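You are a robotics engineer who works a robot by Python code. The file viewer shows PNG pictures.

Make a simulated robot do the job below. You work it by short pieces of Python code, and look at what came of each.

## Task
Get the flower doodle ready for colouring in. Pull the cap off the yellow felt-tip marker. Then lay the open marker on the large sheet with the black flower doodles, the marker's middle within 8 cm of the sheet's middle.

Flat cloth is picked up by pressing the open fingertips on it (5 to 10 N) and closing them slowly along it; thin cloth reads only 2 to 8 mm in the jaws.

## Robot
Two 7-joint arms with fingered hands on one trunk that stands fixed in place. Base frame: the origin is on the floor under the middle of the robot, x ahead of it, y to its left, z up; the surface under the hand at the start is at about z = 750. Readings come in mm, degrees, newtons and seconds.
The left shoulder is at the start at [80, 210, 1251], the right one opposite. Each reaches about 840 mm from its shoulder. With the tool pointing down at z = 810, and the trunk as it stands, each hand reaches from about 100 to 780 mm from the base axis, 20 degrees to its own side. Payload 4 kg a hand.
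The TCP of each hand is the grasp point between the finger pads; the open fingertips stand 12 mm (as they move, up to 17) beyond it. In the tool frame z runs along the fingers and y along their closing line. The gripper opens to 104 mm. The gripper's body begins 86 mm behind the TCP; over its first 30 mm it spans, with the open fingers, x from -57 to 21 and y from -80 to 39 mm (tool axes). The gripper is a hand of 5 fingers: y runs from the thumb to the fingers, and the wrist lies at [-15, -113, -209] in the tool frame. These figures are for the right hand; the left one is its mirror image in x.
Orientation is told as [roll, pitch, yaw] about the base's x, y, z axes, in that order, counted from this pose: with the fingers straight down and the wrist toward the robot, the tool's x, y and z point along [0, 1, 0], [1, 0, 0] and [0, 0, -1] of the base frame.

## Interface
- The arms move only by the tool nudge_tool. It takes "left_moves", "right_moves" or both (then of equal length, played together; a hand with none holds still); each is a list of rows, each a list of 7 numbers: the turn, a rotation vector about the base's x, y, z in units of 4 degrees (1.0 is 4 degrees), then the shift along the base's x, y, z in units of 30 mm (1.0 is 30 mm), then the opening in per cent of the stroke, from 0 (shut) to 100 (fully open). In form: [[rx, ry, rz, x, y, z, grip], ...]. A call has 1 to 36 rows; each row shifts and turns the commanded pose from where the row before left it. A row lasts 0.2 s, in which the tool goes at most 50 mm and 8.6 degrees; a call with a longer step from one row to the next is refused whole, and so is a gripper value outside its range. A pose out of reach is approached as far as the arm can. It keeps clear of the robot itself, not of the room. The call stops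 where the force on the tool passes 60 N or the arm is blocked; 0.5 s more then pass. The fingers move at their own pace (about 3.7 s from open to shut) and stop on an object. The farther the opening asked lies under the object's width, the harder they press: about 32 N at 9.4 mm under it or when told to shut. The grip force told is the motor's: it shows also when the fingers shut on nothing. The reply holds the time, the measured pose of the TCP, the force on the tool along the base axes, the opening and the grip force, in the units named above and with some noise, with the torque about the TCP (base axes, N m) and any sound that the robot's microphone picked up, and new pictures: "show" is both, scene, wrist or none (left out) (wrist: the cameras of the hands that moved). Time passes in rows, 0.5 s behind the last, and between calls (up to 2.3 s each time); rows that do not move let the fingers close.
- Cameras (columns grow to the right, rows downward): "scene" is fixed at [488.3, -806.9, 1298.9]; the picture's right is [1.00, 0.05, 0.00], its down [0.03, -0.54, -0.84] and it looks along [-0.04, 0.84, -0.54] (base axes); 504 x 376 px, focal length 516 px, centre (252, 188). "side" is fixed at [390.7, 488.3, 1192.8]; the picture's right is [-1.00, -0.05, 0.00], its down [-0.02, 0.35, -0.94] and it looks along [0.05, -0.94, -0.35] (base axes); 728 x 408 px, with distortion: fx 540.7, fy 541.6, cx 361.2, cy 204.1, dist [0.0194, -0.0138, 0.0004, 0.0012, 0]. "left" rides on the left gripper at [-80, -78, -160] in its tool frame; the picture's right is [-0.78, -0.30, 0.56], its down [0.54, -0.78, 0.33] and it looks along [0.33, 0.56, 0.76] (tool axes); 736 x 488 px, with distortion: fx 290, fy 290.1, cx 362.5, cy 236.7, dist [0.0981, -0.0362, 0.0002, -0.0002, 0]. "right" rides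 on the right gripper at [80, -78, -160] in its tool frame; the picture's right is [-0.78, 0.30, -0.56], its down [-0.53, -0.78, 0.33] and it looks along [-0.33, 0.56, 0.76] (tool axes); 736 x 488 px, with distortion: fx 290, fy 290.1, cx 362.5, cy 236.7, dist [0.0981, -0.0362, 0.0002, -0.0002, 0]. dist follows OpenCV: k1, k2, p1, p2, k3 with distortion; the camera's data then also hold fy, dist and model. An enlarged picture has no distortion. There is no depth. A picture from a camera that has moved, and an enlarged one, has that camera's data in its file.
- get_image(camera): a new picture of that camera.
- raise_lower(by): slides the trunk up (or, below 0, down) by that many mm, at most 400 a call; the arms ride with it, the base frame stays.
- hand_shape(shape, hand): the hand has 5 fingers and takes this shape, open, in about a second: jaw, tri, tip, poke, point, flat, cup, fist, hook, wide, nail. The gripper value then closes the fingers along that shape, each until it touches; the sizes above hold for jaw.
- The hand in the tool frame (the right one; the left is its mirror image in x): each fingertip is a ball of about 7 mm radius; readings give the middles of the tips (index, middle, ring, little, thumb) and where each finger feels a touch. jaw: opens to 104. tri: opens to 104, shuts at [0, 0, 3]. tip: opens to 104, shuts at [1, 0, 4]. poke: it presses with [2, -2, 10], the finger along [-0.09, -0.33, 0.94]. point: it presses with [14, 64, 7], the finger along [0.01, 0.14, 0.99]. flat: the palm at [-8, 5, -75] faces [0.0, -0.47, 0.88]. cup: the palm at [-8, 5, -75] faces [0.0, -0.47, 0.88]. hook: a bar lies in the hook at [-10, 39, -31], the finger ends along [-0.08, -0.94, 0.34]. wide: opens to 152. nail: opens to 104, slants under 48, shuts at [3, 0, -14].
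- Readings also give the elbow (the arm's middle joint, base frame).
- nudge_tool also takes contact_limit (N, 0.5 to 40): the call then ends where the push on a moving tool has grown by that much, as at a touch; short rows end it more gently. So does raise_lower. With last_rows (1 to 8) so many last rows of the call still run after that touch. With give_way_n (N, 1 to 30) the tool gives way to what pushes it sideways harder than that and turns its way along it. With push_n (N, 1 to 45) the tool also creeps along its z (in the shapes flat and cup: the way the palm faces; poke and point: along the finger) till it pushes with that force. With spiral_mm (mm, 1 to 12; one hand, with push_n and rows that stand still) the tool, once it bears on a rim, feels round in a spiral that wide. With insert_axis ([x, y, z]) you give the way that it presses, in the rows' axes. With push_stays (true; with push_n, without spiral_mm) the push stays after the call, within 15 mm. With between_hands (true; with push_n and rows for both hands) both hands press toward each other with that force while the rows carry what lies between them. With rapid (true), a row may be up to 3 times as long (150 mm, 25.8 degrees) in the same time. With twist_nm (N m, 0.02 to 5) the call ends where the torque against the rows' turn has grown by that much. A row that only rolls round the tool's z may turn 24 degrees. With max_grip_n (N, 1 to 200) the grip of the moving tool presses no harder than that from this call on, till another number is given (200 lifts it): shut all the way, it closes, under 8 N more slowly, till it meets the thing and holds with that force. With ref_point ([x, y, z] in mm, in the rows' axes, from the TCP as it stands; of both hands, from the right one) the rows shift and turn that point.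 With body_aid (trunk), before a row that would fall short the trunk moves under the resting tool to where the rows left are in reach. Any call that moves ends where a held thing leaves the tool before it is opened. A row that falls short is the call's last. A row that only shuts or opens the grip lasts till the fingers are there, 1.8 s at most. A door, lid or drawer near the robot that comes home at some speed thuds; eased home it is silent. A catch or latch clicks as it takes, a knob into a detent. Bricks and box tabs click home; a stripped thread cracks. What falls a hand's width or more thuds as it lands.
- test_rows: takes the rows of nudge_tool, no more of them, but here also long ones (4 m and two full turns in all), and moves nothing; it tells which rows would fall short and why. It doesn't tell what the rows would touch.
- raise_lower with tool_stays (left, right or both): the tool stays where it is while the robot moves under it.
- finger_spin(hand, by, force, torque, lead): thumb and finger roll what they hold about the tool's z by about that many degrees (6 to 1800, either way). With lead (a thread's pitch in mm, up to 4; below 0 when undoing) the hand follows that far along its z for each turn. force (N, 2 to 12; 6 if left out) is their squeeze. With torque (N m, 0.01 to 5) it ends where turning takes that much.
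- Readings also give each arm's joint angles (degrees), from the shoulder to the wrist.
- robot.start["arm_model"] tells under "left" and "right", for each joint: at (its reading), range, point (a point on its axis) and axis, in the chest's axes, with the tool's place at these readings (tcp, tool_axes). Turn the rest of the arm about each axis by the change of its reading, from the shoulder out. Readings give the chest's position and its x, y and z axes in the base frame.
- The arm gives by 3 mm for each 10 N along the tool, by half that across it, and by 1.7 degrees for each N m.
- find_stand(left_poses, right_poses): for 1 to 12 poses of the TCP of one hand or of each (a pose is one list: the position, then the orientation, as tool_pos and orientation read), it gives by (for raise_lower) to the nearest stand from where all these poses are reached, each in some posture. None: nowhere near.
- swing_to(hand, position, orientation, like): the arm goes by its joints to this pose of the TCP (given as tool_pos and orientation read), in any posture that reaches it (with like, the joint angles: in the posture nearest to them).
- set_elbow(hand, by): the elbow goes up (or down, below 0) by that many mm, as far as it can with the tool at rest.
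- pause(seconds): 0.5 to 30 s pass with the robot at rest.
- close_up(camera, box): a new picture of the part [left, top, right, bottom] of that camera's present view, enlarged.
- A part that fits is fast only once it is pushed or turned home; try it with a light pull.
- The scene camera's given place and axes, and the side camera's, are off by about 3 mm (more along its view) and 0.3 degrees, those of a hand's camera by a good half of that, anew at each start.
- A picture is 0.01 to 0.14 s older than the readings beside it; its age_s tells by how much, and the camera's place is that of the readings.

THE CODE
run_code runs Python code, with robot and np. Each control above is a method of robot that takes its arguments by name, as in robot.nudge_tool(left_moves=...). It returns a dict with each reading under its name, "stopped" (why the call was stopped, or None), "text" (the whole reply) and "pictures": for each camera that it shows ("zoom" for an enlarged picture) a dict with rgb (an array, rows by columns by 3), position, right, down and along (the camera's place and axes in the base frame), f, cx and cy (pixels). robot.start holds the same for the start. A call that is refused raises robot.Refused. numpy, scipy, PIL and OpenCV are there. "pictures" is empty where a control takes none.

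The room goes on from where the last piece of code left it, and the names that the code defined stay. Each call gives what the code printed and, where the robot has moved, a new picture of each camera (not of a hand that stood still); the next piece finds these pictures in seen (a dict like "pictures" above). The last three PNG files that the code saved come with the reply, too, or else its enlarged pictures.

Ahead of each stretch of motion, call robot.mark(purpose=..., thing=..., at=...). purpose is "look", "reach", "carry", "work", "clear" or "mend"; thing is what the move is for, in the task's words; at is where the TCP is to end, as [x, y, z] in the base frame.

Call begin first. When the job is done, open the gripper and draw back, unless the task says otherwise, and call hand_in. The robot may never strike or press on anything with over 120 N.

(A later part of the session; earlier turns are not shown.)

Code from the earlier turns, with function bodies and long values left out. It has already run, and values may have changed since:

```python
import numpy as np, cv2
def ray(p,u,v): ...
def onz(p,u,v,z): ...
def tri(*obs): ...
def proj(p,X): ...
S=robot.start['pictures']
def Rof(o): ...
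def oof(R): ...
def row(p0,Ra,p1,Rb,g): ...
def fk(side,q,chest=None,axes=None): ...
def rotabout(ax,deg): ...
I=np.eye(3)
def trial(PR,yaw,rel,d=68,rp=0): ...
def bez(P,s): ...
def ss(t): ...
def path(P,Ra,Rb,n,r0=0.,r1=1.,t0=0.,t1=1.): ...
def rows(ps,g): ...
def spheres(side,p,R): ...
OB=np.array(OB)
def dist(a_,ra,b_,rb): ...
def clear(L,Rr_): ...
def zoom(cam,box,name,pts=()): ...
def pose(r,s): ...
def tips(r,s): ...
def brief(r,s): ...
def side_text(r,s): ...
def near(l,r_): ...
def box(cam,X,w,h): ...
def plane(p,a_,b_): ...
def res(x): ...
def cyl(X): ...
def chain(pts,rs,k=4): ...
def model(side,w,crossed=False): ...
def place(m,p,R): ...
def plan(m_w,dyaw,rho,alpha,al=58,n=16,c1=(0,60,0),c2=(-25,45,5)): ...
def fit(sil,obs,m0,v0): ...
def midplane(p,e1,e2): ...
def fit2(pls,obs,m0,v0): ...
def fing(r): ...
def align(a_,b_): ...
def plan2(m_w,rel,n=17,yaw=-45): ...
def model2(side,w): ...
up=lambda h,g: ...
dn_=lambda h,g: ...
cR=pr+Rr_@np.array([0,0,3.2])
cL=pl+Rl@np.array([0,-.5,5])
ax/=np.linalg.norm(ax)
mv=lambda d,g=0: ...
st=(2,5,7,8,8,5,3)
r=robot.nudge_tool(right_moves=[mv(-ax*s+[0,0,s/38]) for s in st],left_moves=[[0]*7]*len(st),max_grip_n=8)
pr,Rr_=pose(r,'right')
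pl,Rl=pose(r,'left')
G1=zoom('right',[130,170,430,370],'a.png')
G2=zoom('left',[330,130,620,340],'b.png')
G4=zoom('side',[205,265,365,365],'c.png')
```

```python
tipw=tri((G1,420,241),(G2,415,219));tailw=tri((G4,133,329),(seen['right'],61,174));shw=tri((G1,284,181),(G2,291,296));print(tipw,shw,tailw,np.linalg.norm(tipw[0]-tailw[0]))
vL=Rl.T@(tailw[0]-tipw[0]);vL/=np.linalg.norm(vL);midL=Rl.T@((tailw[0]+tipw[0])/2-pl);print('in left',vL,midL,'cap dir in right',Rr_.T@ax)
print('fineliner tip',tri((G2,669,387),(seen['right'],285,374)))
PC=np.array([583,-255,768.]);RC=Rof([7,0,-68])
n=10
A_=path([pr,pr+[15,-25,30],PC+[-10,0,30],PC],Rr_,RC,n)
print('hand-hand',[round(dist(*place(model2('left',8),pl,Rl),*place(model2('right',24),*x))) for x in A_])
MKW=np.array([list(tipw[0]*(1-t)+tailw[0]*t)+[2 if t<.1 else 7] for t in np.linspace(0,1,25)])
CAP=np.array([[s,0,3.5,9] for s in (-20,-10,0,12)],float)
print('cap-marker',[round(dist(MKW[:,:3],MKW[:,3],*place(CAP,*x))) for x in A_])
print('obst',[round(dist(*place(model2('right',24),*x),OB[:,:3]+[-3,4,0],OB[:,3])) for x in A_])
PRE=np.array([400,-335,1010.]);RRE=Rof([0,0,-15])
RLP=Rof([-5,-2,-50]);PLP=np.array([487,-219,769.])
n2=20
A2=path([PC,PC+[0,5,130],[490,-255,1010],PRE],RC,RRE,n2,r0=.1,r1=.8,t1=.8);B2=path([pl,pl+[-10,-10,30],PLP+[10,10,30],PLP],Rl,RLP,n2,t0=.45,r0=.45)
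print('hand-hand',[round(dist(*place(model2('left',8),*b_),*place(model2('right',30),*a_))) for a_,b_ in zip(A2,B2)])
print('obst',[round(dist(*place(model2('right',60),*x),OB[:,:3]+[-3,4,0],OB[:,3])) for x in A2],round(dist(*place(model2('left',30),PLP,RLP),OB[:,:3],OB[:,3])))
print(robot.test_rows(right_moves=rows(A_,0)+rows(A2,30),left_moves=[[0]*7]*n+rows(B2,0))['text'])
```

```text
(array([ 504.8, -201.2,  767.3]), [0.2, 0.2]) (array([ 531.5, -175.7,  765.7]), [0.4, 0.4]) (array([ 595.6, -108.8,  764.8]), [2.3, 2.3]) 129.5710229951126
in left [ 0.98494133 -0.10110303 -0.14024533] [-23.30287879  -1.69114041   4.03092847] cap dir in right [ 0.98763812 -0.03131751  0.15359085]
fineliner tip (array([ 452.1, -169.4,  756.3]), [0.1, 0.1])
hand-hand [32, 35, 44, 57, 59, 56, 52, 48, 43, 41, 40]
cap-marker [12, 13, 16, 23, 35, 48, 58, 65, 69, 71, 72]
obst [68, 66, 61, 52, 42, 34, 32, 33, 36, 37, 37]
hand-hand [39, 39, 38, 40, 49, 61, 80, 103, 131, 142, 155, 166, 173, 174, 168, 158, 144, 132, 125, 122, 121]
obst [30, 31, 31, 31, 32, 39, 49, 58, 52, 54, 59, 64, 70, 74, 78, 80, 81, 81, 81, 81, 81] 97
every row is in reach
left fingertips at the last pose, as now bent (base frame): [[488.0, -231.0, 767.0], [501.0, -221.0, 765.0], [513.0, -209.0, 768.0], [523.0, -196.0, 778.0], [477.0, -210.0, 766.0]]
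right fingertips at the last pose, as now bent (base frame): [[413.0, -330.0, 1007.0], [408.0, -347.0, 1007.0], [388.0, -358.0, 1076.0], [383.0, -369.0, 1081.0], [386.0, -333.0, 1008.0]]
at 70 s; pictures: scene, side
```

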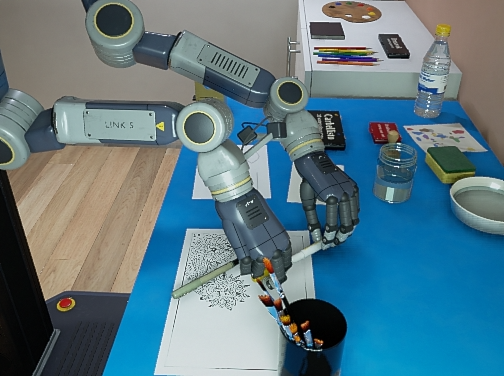

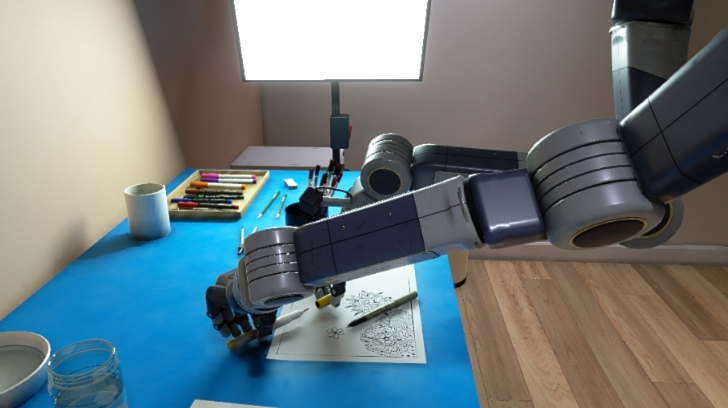

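```python
robot.mark(purpose='carry',thing='cap of the yellow felt-tip marker',at=[583,-255,763])
r=robot.nudge_tool(right_moves=rows(A_,0));brief(r,'right');brief(r,'left')
assert r['stopped'] is None
h=r['right_tool_pos'][2]-762.3
r=robot.nudge_tool(right_moves=[mv([0,0,-h*f]) for f in (.25,.25,.17,.13,.1,.1)],contact_limit=2.5)
brief(r,'right');fing(r);print(r['right_elbow'],r['left_elbow'])
pr,Rr_=pose(r,'right');pl,Rl=pose(r,'left')
G1=zoom('right',[250,220,430,340],'a.png')
G2=zoom('left',box('left',pr,150,100),'b.png')
```

```text
right pos [582.9, -258.1, 768.2] ori [6.8, -0.1, -68.3] F [-0.5, 0.4, 0.5] T [-0.01, 0.04, 0.03] w 10.3 gf 8.4 stopped None
left pos [568.1, -140.8, 768.2] ori [-7.9, -13.1, -50.2] F [0.5, 0.2, 0.1] T [0.0, -0.03, 0.03] w 6.0 gf 8.3 stopped None
right pos [581.7, -257.1, 762.8] ori [6.7, -0.2, -68.3] F [0.0, -0.2, 1.3] T [-0.03, 0.0, 0.0] w 10.3 gf 7.7 stopped stopped in row 6 (right hand): the force on the tool changed by as much as was asked; the commanded pose now lies on the row's line, as far along as the tool got
left [[-6.5, 10.4, 4.3], [10.9, 11.7, 4.6], [28.7, 10.1, 0.2], [42.7, 6.9, -12.7], [1.3, -11.9, 2.3]] [[-5.7, 6.2, 5.7], [10.3, 5.4, 5.1], [28.1, 3.2, 0.6], None, [1.3, -6.6, 5.0]] gf 8.1 w 6.0 F [-0.1, 0.2, -0.2] None T [0.03, 0.02, -0.02]
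right [[9.1, 12.7, 3.5], [-8.9, 11.4, 4.2], [-24.9, -4.4, -65.6], [-37.4, -5.7, -69.8], [0.2, -13.0, 3.1]] [[7.6, 6.4, 4.9], [-8.7, 8.3, 4.7], None, None, [0.2, -7.3, 4.1]] gf 7.7 w 10.3 F [0.0, -0.2, 1.3] None T [-0.03, 0.0, 0.0]
stopped stopped in row 6 (right hand): the force on the tool changed by as much as was asked; the commanded pose now lies on the row's line, as far along as the tool got
[209.3, -94.0, 1006.1] [216.0, 40.1, 1040.3]
at 74 s; pictures: scene, right, side, a.png, b.png
```

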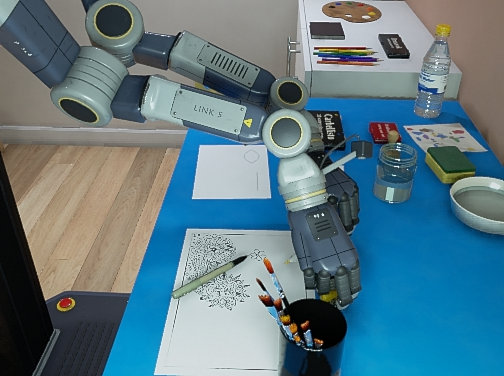

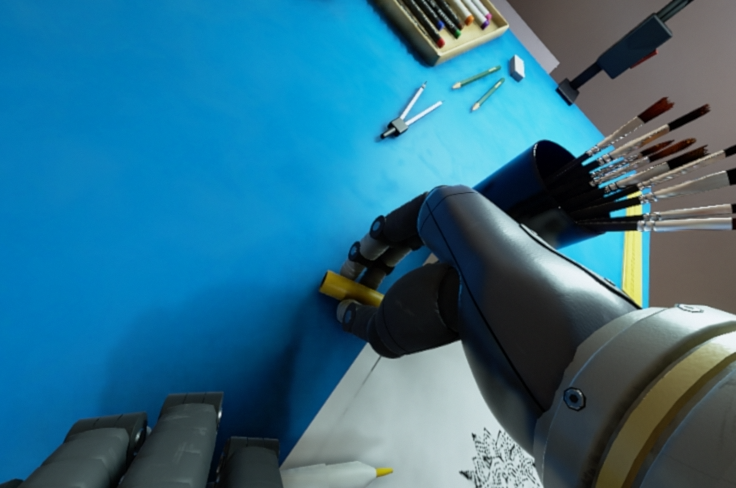

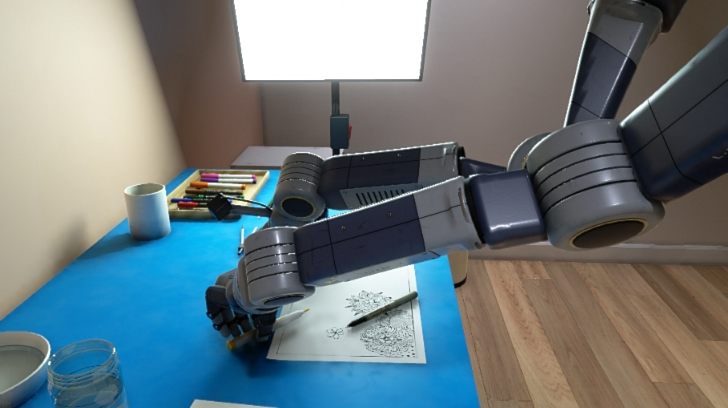

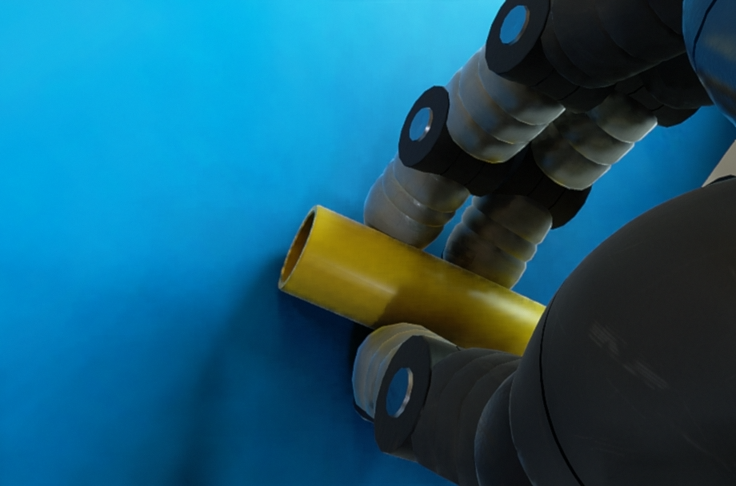

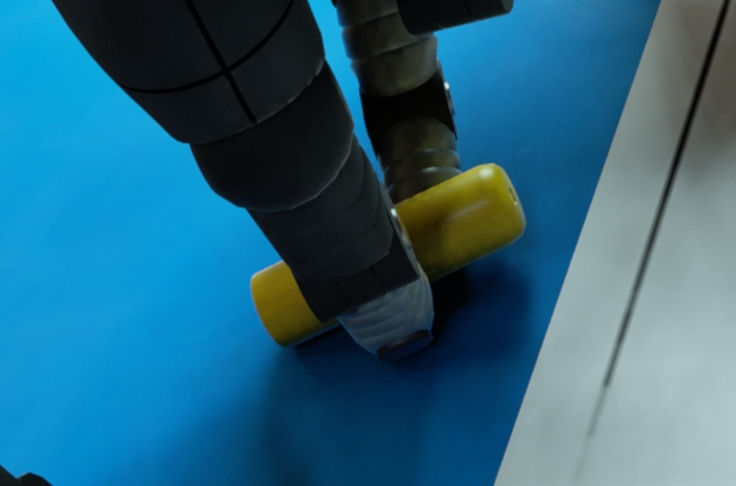

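```python
RLP=Rof([-6.5,-1,-50]);PLP=np.array([487,-219,771.])
A2=path([pr,pr+[0,5,135],[490,-255,1010],PRE],Rr_,RRE,n2,r0=.1,r1=.8,t1=.8);B2=path([pl,pl+[-10,-10,30],PLP+[10,10,30],PLP],Rl,RLP,n2,t0=.45,r0=.45)
rR=[mv([0,0,0],15),mv([0,0,0],20),mv([0,0,0],27)]+rows(A2,[27]*4+[45]*3+[100]*13);rL=[[0]*7]*3+rows(B2,0)
print('obst',min(round(dist(*place(model2('right',104 if i>8 else 50),*x),OB[:,:3]+[-3,4,0],OB[:,3])) for i,x in enumerate(A2)))
t=robot.test_rows(right_moves=rR,left_moves=rL)['text'];print(t[:40]);assert t.startswith('every row')
robot.mark(purpose='clear',thing='cap of the yellow felt-tip marker',at=[float(x) for x in PRE])
r=robot.nudge_tool(right_moves=rR[:3]);brief(r,'right')
robot.mark(purpose='carry',thing='open yellow felt-tip marker',at=[487,-219,765])
r=robot.nudge_tool(right_moves=rR[3:],left_moves=rL[3:])
print(r['text'])
pr,Rr_=pose(r,'right');pl,Rl=pose(r,'left')
G2=zoom('left',[330,130,620,340],'a.png')
G3=zoom('scene',[150,200,385,376],'b.png')
G1=zoom('right',box('right',pl,240,160),'c.png')
```

```text
obst 30
every row is in reach
left fingertips at
right pos [581.9, -257.0, 762.6] ori [6.8, -0.2, -68.3] F [-0.1, -0.5, 0.0] T [-0.01, 0.01, -0.02] w 27.3 gf 0.1 stopped None
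clock: 80.7
left_tool_pos: [488.5, -219.9, 770.4]
left_orientation: [-6.5, -1.0, -50.0]
left_contact_force: [0.3, 0.7, -0.6]
left_torque: [0.0, 0.01, -0.04]
left_gripper_width: 6.7
left_grip_force: 7.9
left_shape: jaw
left_fingertips: [[-6.5, 10.4, 4.3], [10.9, 10.5, 3.8], [28.7, 10.1, 0.2], [42.7, 6.9, -12.7], [-0.4, -13.4, 3.8]]
left_touch: [[-6.4, 5.9, 4.5], [10.6, 5.6, 5.8], [28.3, 4.1, 0.8], -, [1.4, -7.1, 4.5]]
left_joint angles: [-61.6, 49.5, 63.8, 39.6, -15.7, -43.7, -39.3]
left_elbow: [170.7, 4.9, 1048.3]
right_tool_pos: [400.5, -334.2, 1011.1]
right_orientation: [0.2, 0.4, -14.9]
right_contact_force: [-0.4, -1.1, 0.4]
right_torque: [0.01, 0.01, -0.02]
right_gripper_width: 101.8
right_grip_force: 0.0
right_shape: tri
right_fingertips: [[9.3, 57.7, 3.4], [-7.4, 57.7, 3.8], [-25.4, -6.9, -56.1], [-36.7, -6.5, -61.8], [0.3, -59.5, 2.4]]
right_joint angles: [-24.3, 34.6, 61.4, 126.5, -14.8, -108.1, -36.0]
right_elbow: [220.6, -125.5, 999.2]
left joints allow a turn about the tool's z of: [40.0, -20.0]
right joints allow a turn about the tool's z of: [30.0, -10.0]
trunk travel left (down, up): [-626.0, 214.0]
chest position: [2.5, -0.8, 1249.8]
chest axes: [[1.0, 0.0, -0.0023], [0.0, 1.0, 0.0011], [0.0023, -0.0011, 1.0]]
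at 81 s; pictures: scene, right, left, side, a.png, b.png, c.png
```

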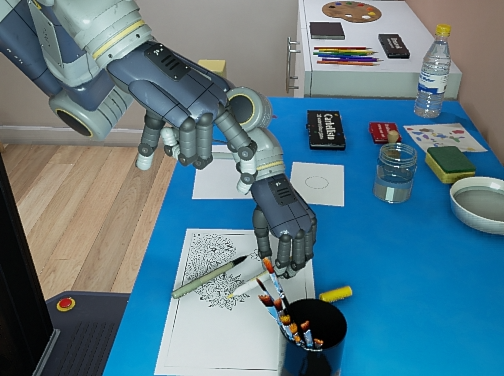

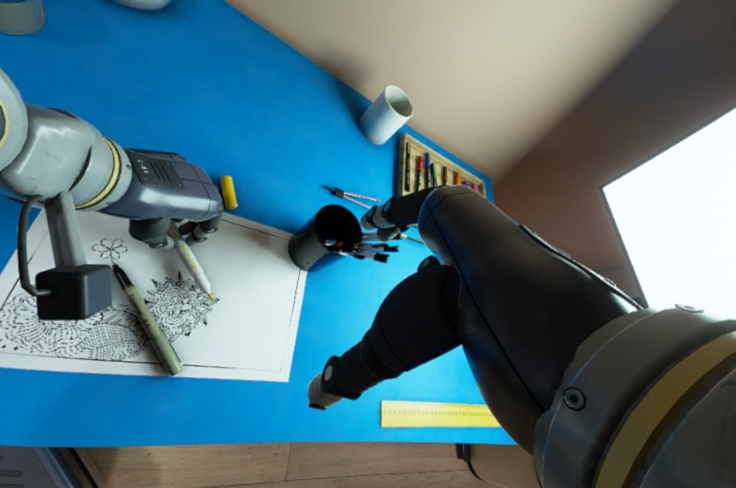

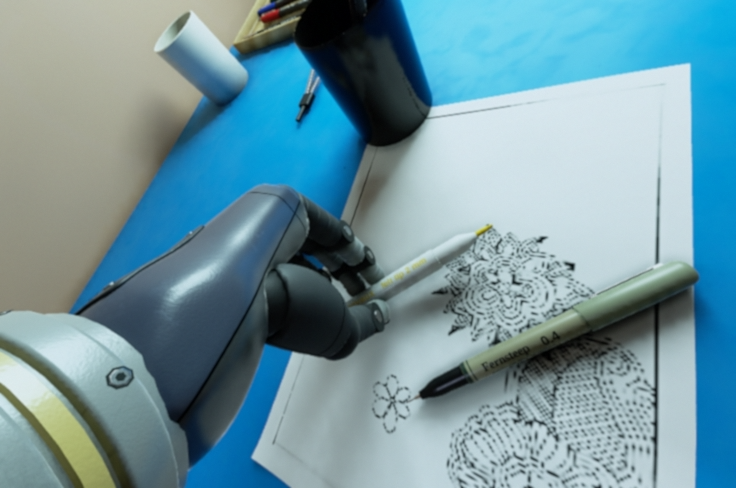

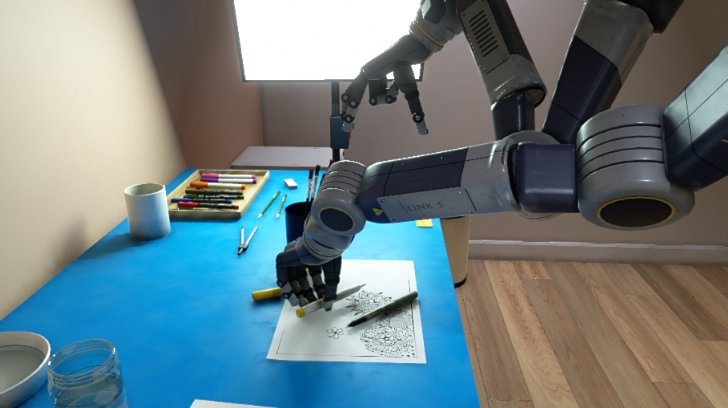

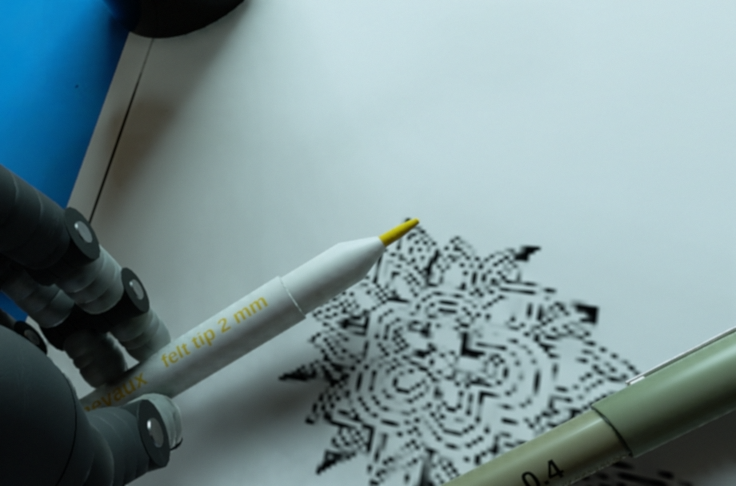

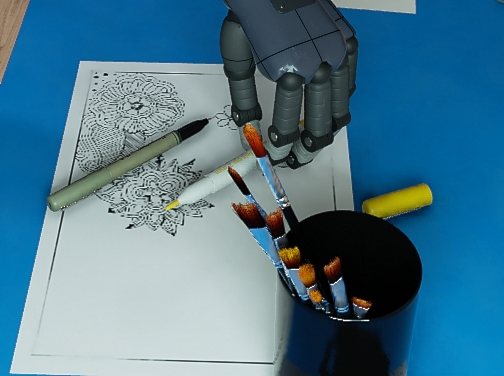

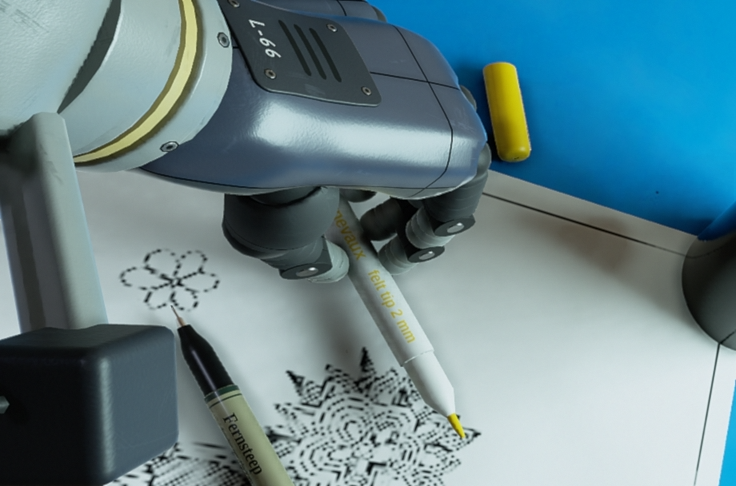

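```python
h=pl[2]-763.3
r=robot.nudge_tool(left_moves=[mv([0,0,-h*f]) for f in (.22,.25,.17,.12,.08,.08,.08)],contact_limit=2.2)
brief(r,'left');fing(r)
robot.mark(purpose='clear',thing='open yellow felt-tip marker',at=[float(x) for x in r['left_tool_pos']])
lift=.6 if r['stopped'] else 0
r=robot.nudge_tool(left_moves=[mv([0,0,lift],11),mv([0,0,0],15),mv([0,0,0],19),mv([0,0,0],23)])
brief(r,'left');fing(r);print([l for l in r['text'].split('\n') if 'heard' in l])
pr,Rr_=pose(r,'right');pl,Rl=pose(r,'left')
G2=zoom('left',[300,190,520,350],'a.png')
G4=zoom('side',[260,255,400,345],'b.png')
G1=zoom('right',box('right',pl,240,160),'c.png')
```

```text
left pos [486.4, -219.7, 763.3] ori [-6.5, -1.0, -50.0] F [-0.7, -0.2, 0.3] T [0.01, -0.04, -0.01] w 6.7 gf 7.8 stopped None
left [[-6.5, 10.4, 4.3], [10.9, 10.5, 3.8], [28.7, 10.1, 0.2], [42.7, 6.9, -12.7], [0.0, -11.6, 3.3]] [[-6.3, 5.9, 5.0], [9.4, 5.0, 4.9], [28.0, 3.4, 0.5], None, [1.3, -7.6, 5.1]] gf 7.8 w 6.7 F [-0.7, -0.2, 0.3] None T [0.01, -0.04, -0.01]
right [[9.3, 57.7, 3.4], [-7.4, 57.7, 3.8], [-25.4, -6.9, -56.1], [-36.7, -6.5, -61.8], [0.3, -59.5, 2.4]] None gf 0.1 w 101.8 F [1.0, -0.8, 0.5] None T [-0.01, 0.0, -0.03]
stopped None
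left pos [486.0, -219.6, 762.8] ori [-6.5, -1.0, -50.0] F [-0.8, 0.1, 0.4] T [-0.02, -0.01, -0.02] w 24.1 gf 0.0 stopped None
left [[-6.3, 19.6, 4.6], [10.9, 18.9, 3.7], [28.9, 20.1, 0.3], [42.8, 22.2, -11.4], [-1.1, -20.0, 3.4]] None gf 0.0 w 24.1 F [-0.8, 0.1, 0.4] [-0.14, 0.09, 0.57] T [-0.02, -0.01, -0.02]
right [[9.3, 57.7, 3.4], [-7.4, 57.7, 3.8], [-25.4, -6.9, -56.1], [-36.7, -6.5, -61.8], [0.3, -59.5, 2.4]] None gf 0.1 w 101.8 F [0.0, 1.1, -0.1] [-0.16, 0.05, -0.05] T [0.03, 0.01, 0.02]
stopped None
[]
at 84 s; pictures: scene, left, side, a.png, b.png, c.png
```

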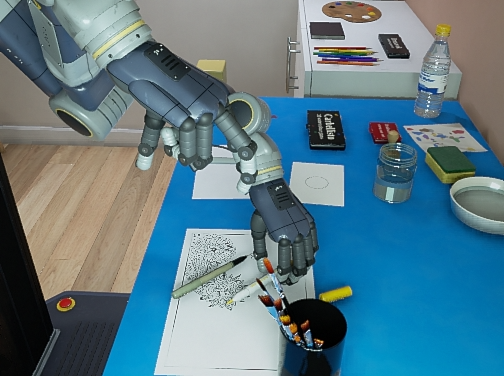

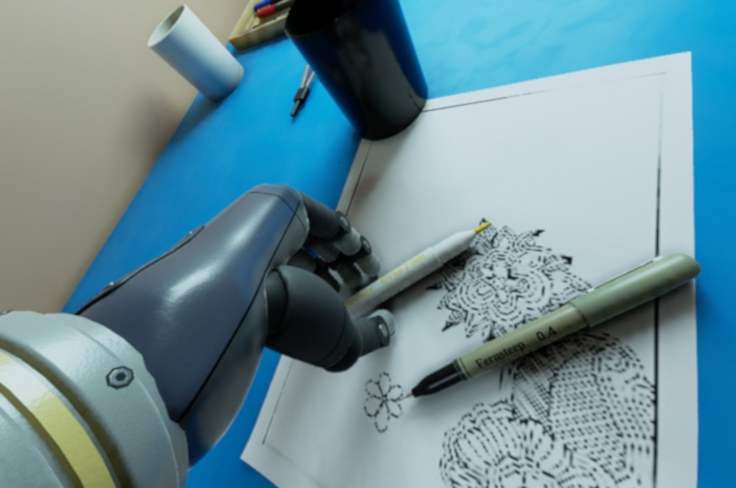

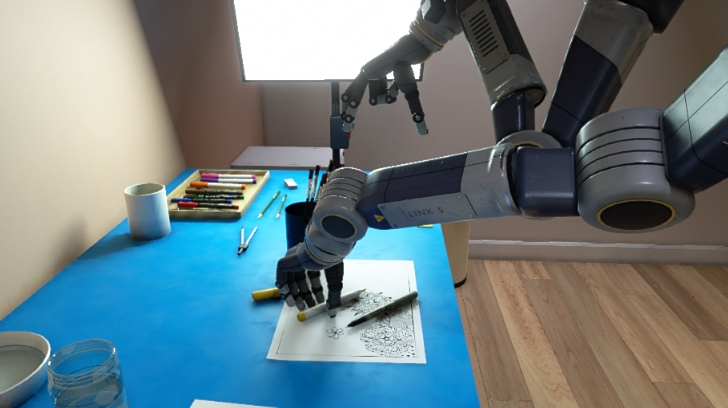

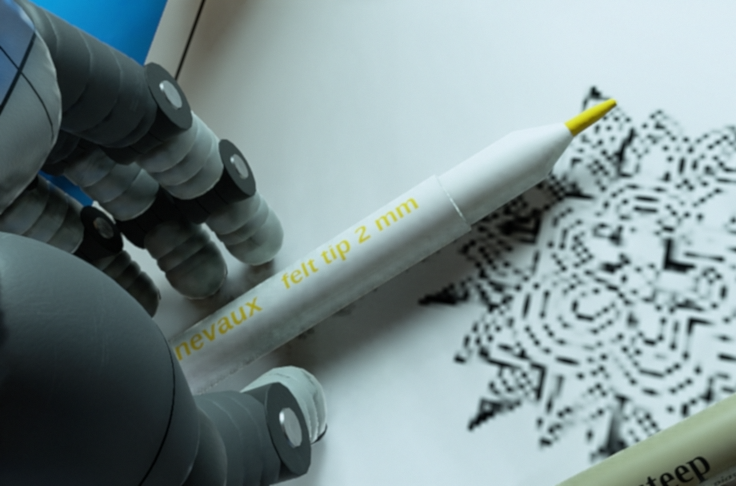

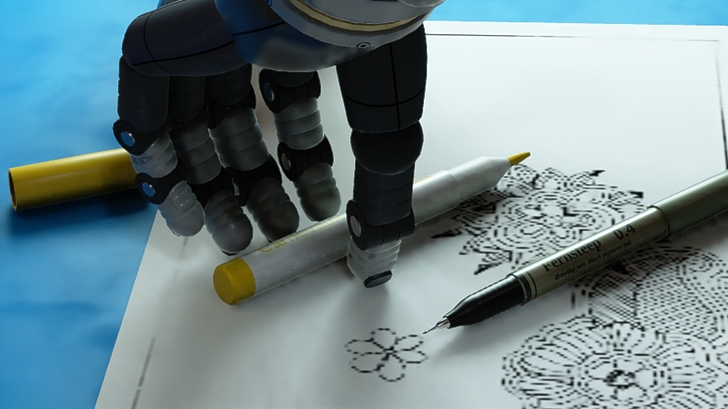

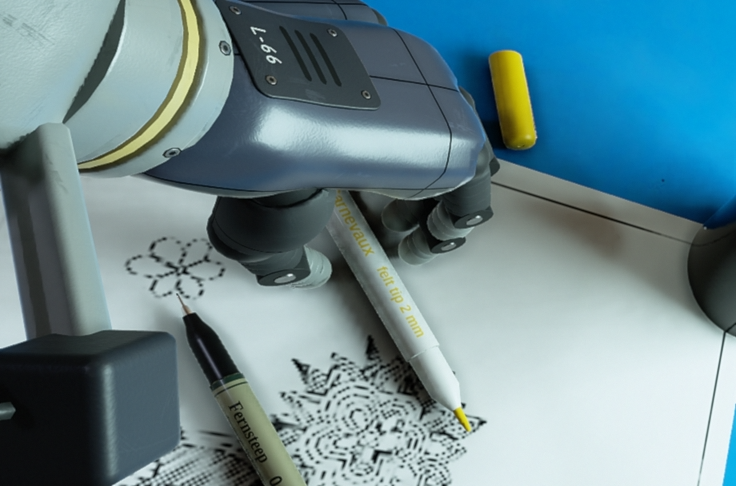

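```python
PE=np.array([490,-30,950.]);RE=Rof([0,0,-35]);n=15
B3=path([pl,pl+[0,0,110],PE+[0,-90,-10],PE],Rl,RE,n,r0=.2)
gs=[23]*3+[100]*12
print([round(dist(*place(model2('left',80),*b_),*place(model2('right',104),pr,Rr_))) for b_ in B3])
t=robot.test_rows(left_moves=rows(B3,gs))['text'];print(t[:300]);assert t.startswith('every row')
robot.mark(purpose='clear',thing='open yellow felt-tip marker',at=[float(x) for x in PE])
r=robot.nudge_tool(left_moves=rows(B3,gs));brief(r,'left');brief(r,'right');print([l for l in r['text'].split('\n') if 'heard' in l])
G3=zoom('scene',[150,200,385,376],'a.png')
G2=zoom('left',box('left',[460,-250,755],330,220),'b.png')
G1=zoom('right',[0,150,360,400],'c.png')
```

```text
[119, 117, 113, 110, 110, 115, 117, 105, 101, 103, 111, 122, 133, 142, 149, 151]
every row is in reach
left fingertips at the last pose, as now bent (base frame): [[503.0, -45.0, 946.0], [513.0, -31.0, 946.0], [524.0, -18.0, 950.0], [534.0, -7.0, 962.0], [475.0, -18.0, 947.0]]
left pos [489.4, -30.3, 949.5] ori [-0.1, -0.1, -35.2] F [0.3, 0.5, 0.1] T [0.02, -0.01, 0.0] w 95.7 gf 0.0 stopped None
right pos [400.6, -334.1, 1011.1] ori [0.2, 0.4, -14.9] F [0.2, 0.0, -0.7] T [0.03, -0.02, -0.02] w 101.8 gf 0.0 stopped None
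[]
at 89 s; pictures: scene, left, side, a.png, b.png, c.png
```

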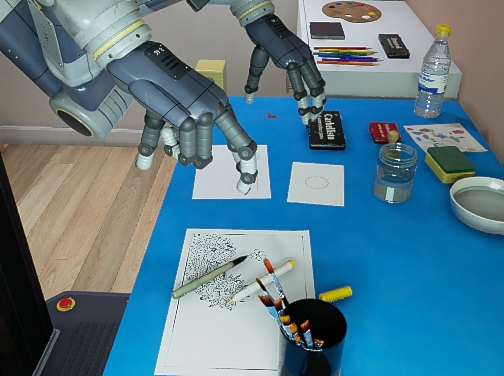

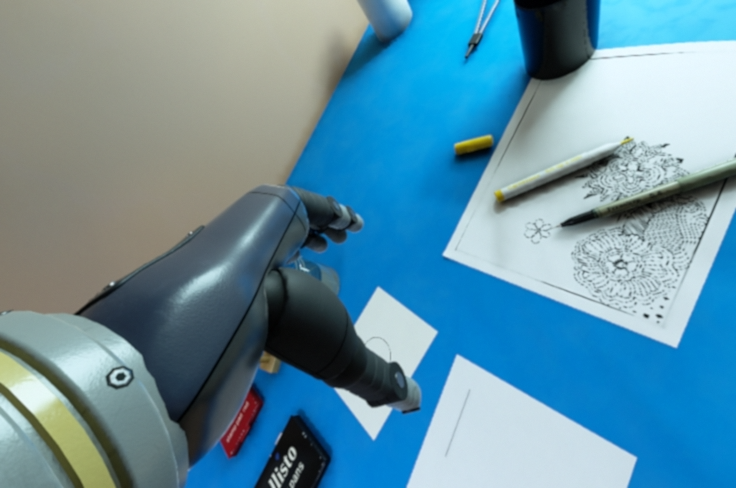

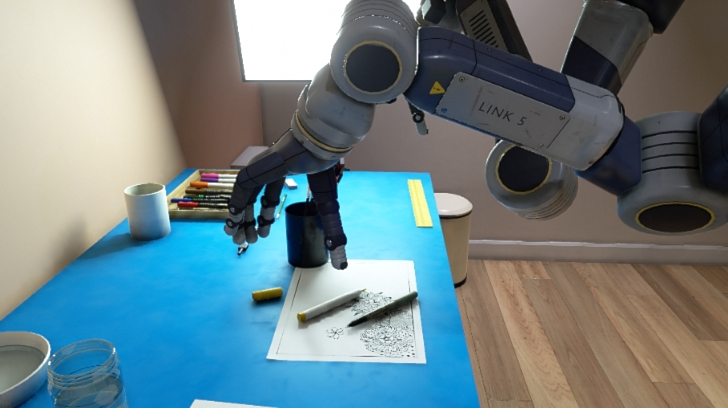

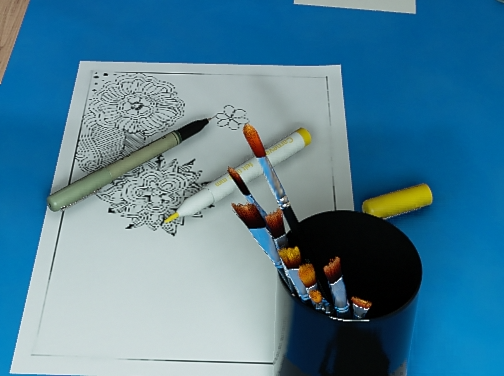

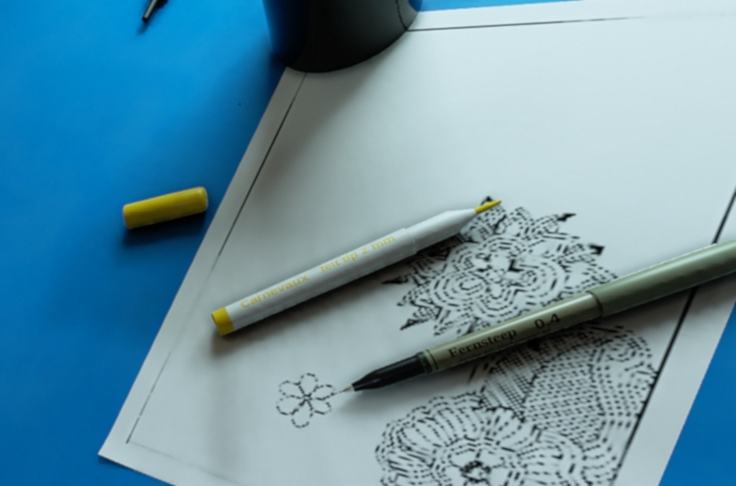

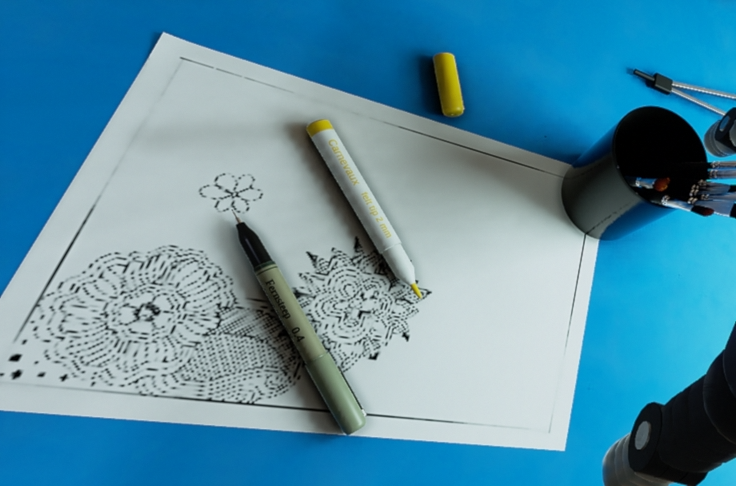

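```python
tp=tri((G2,501,201),(G1,421,297));tl=tri((G2,215,323),(G1,317,122));mid=(tp[0]+tl[0])/2
c1=tri((G2,98,454),(G1,163,32));c2=onz(G1,565,450,751);sm=(c1[0]+c2)/2
print(tp,tl,c1,c2.round(1));print('marker middle',mid,'sheet middle',sm.round(1),'distance',np.linalg.norm((mid-sm)[:2]).round(1))
print('sheet corner shift',(onz(seen['side'],426,363,751)-onz(S['side'],421,363,751)).round(1),'fineliner shift',(onz(seen['side'],347,326,757)-onz(S['side'],345,325,757)).round(1))
print('cap',tri((G2,165,207),(G1,449,84)))
```

```text
(array([ 424. , -281.9,  753. ]), [0.2, 0.2]) (array([ 519.7, -190. ,  753.4]), [0.0, 0.0]) (array([550.1, -97.6, 745. ]), [0.2, 0.2]) [ 343.6 -399.   751. ]
marker middle [ 471.85 -235.95  753.2 ] sheet middle [ 446.9 -248.3  748. ] distance 27.9
sheet corner shift [-6.5 -0.4  0. ] fineliner shift [-3.1  2.4  0. ]
cap (array([ 581.2, -255.9,  752.7]), [0.3, 0.3])
at 89 s; pictures: none, as the robot has not moved
```

Request:
hand_in()

```text
Handed in.
```

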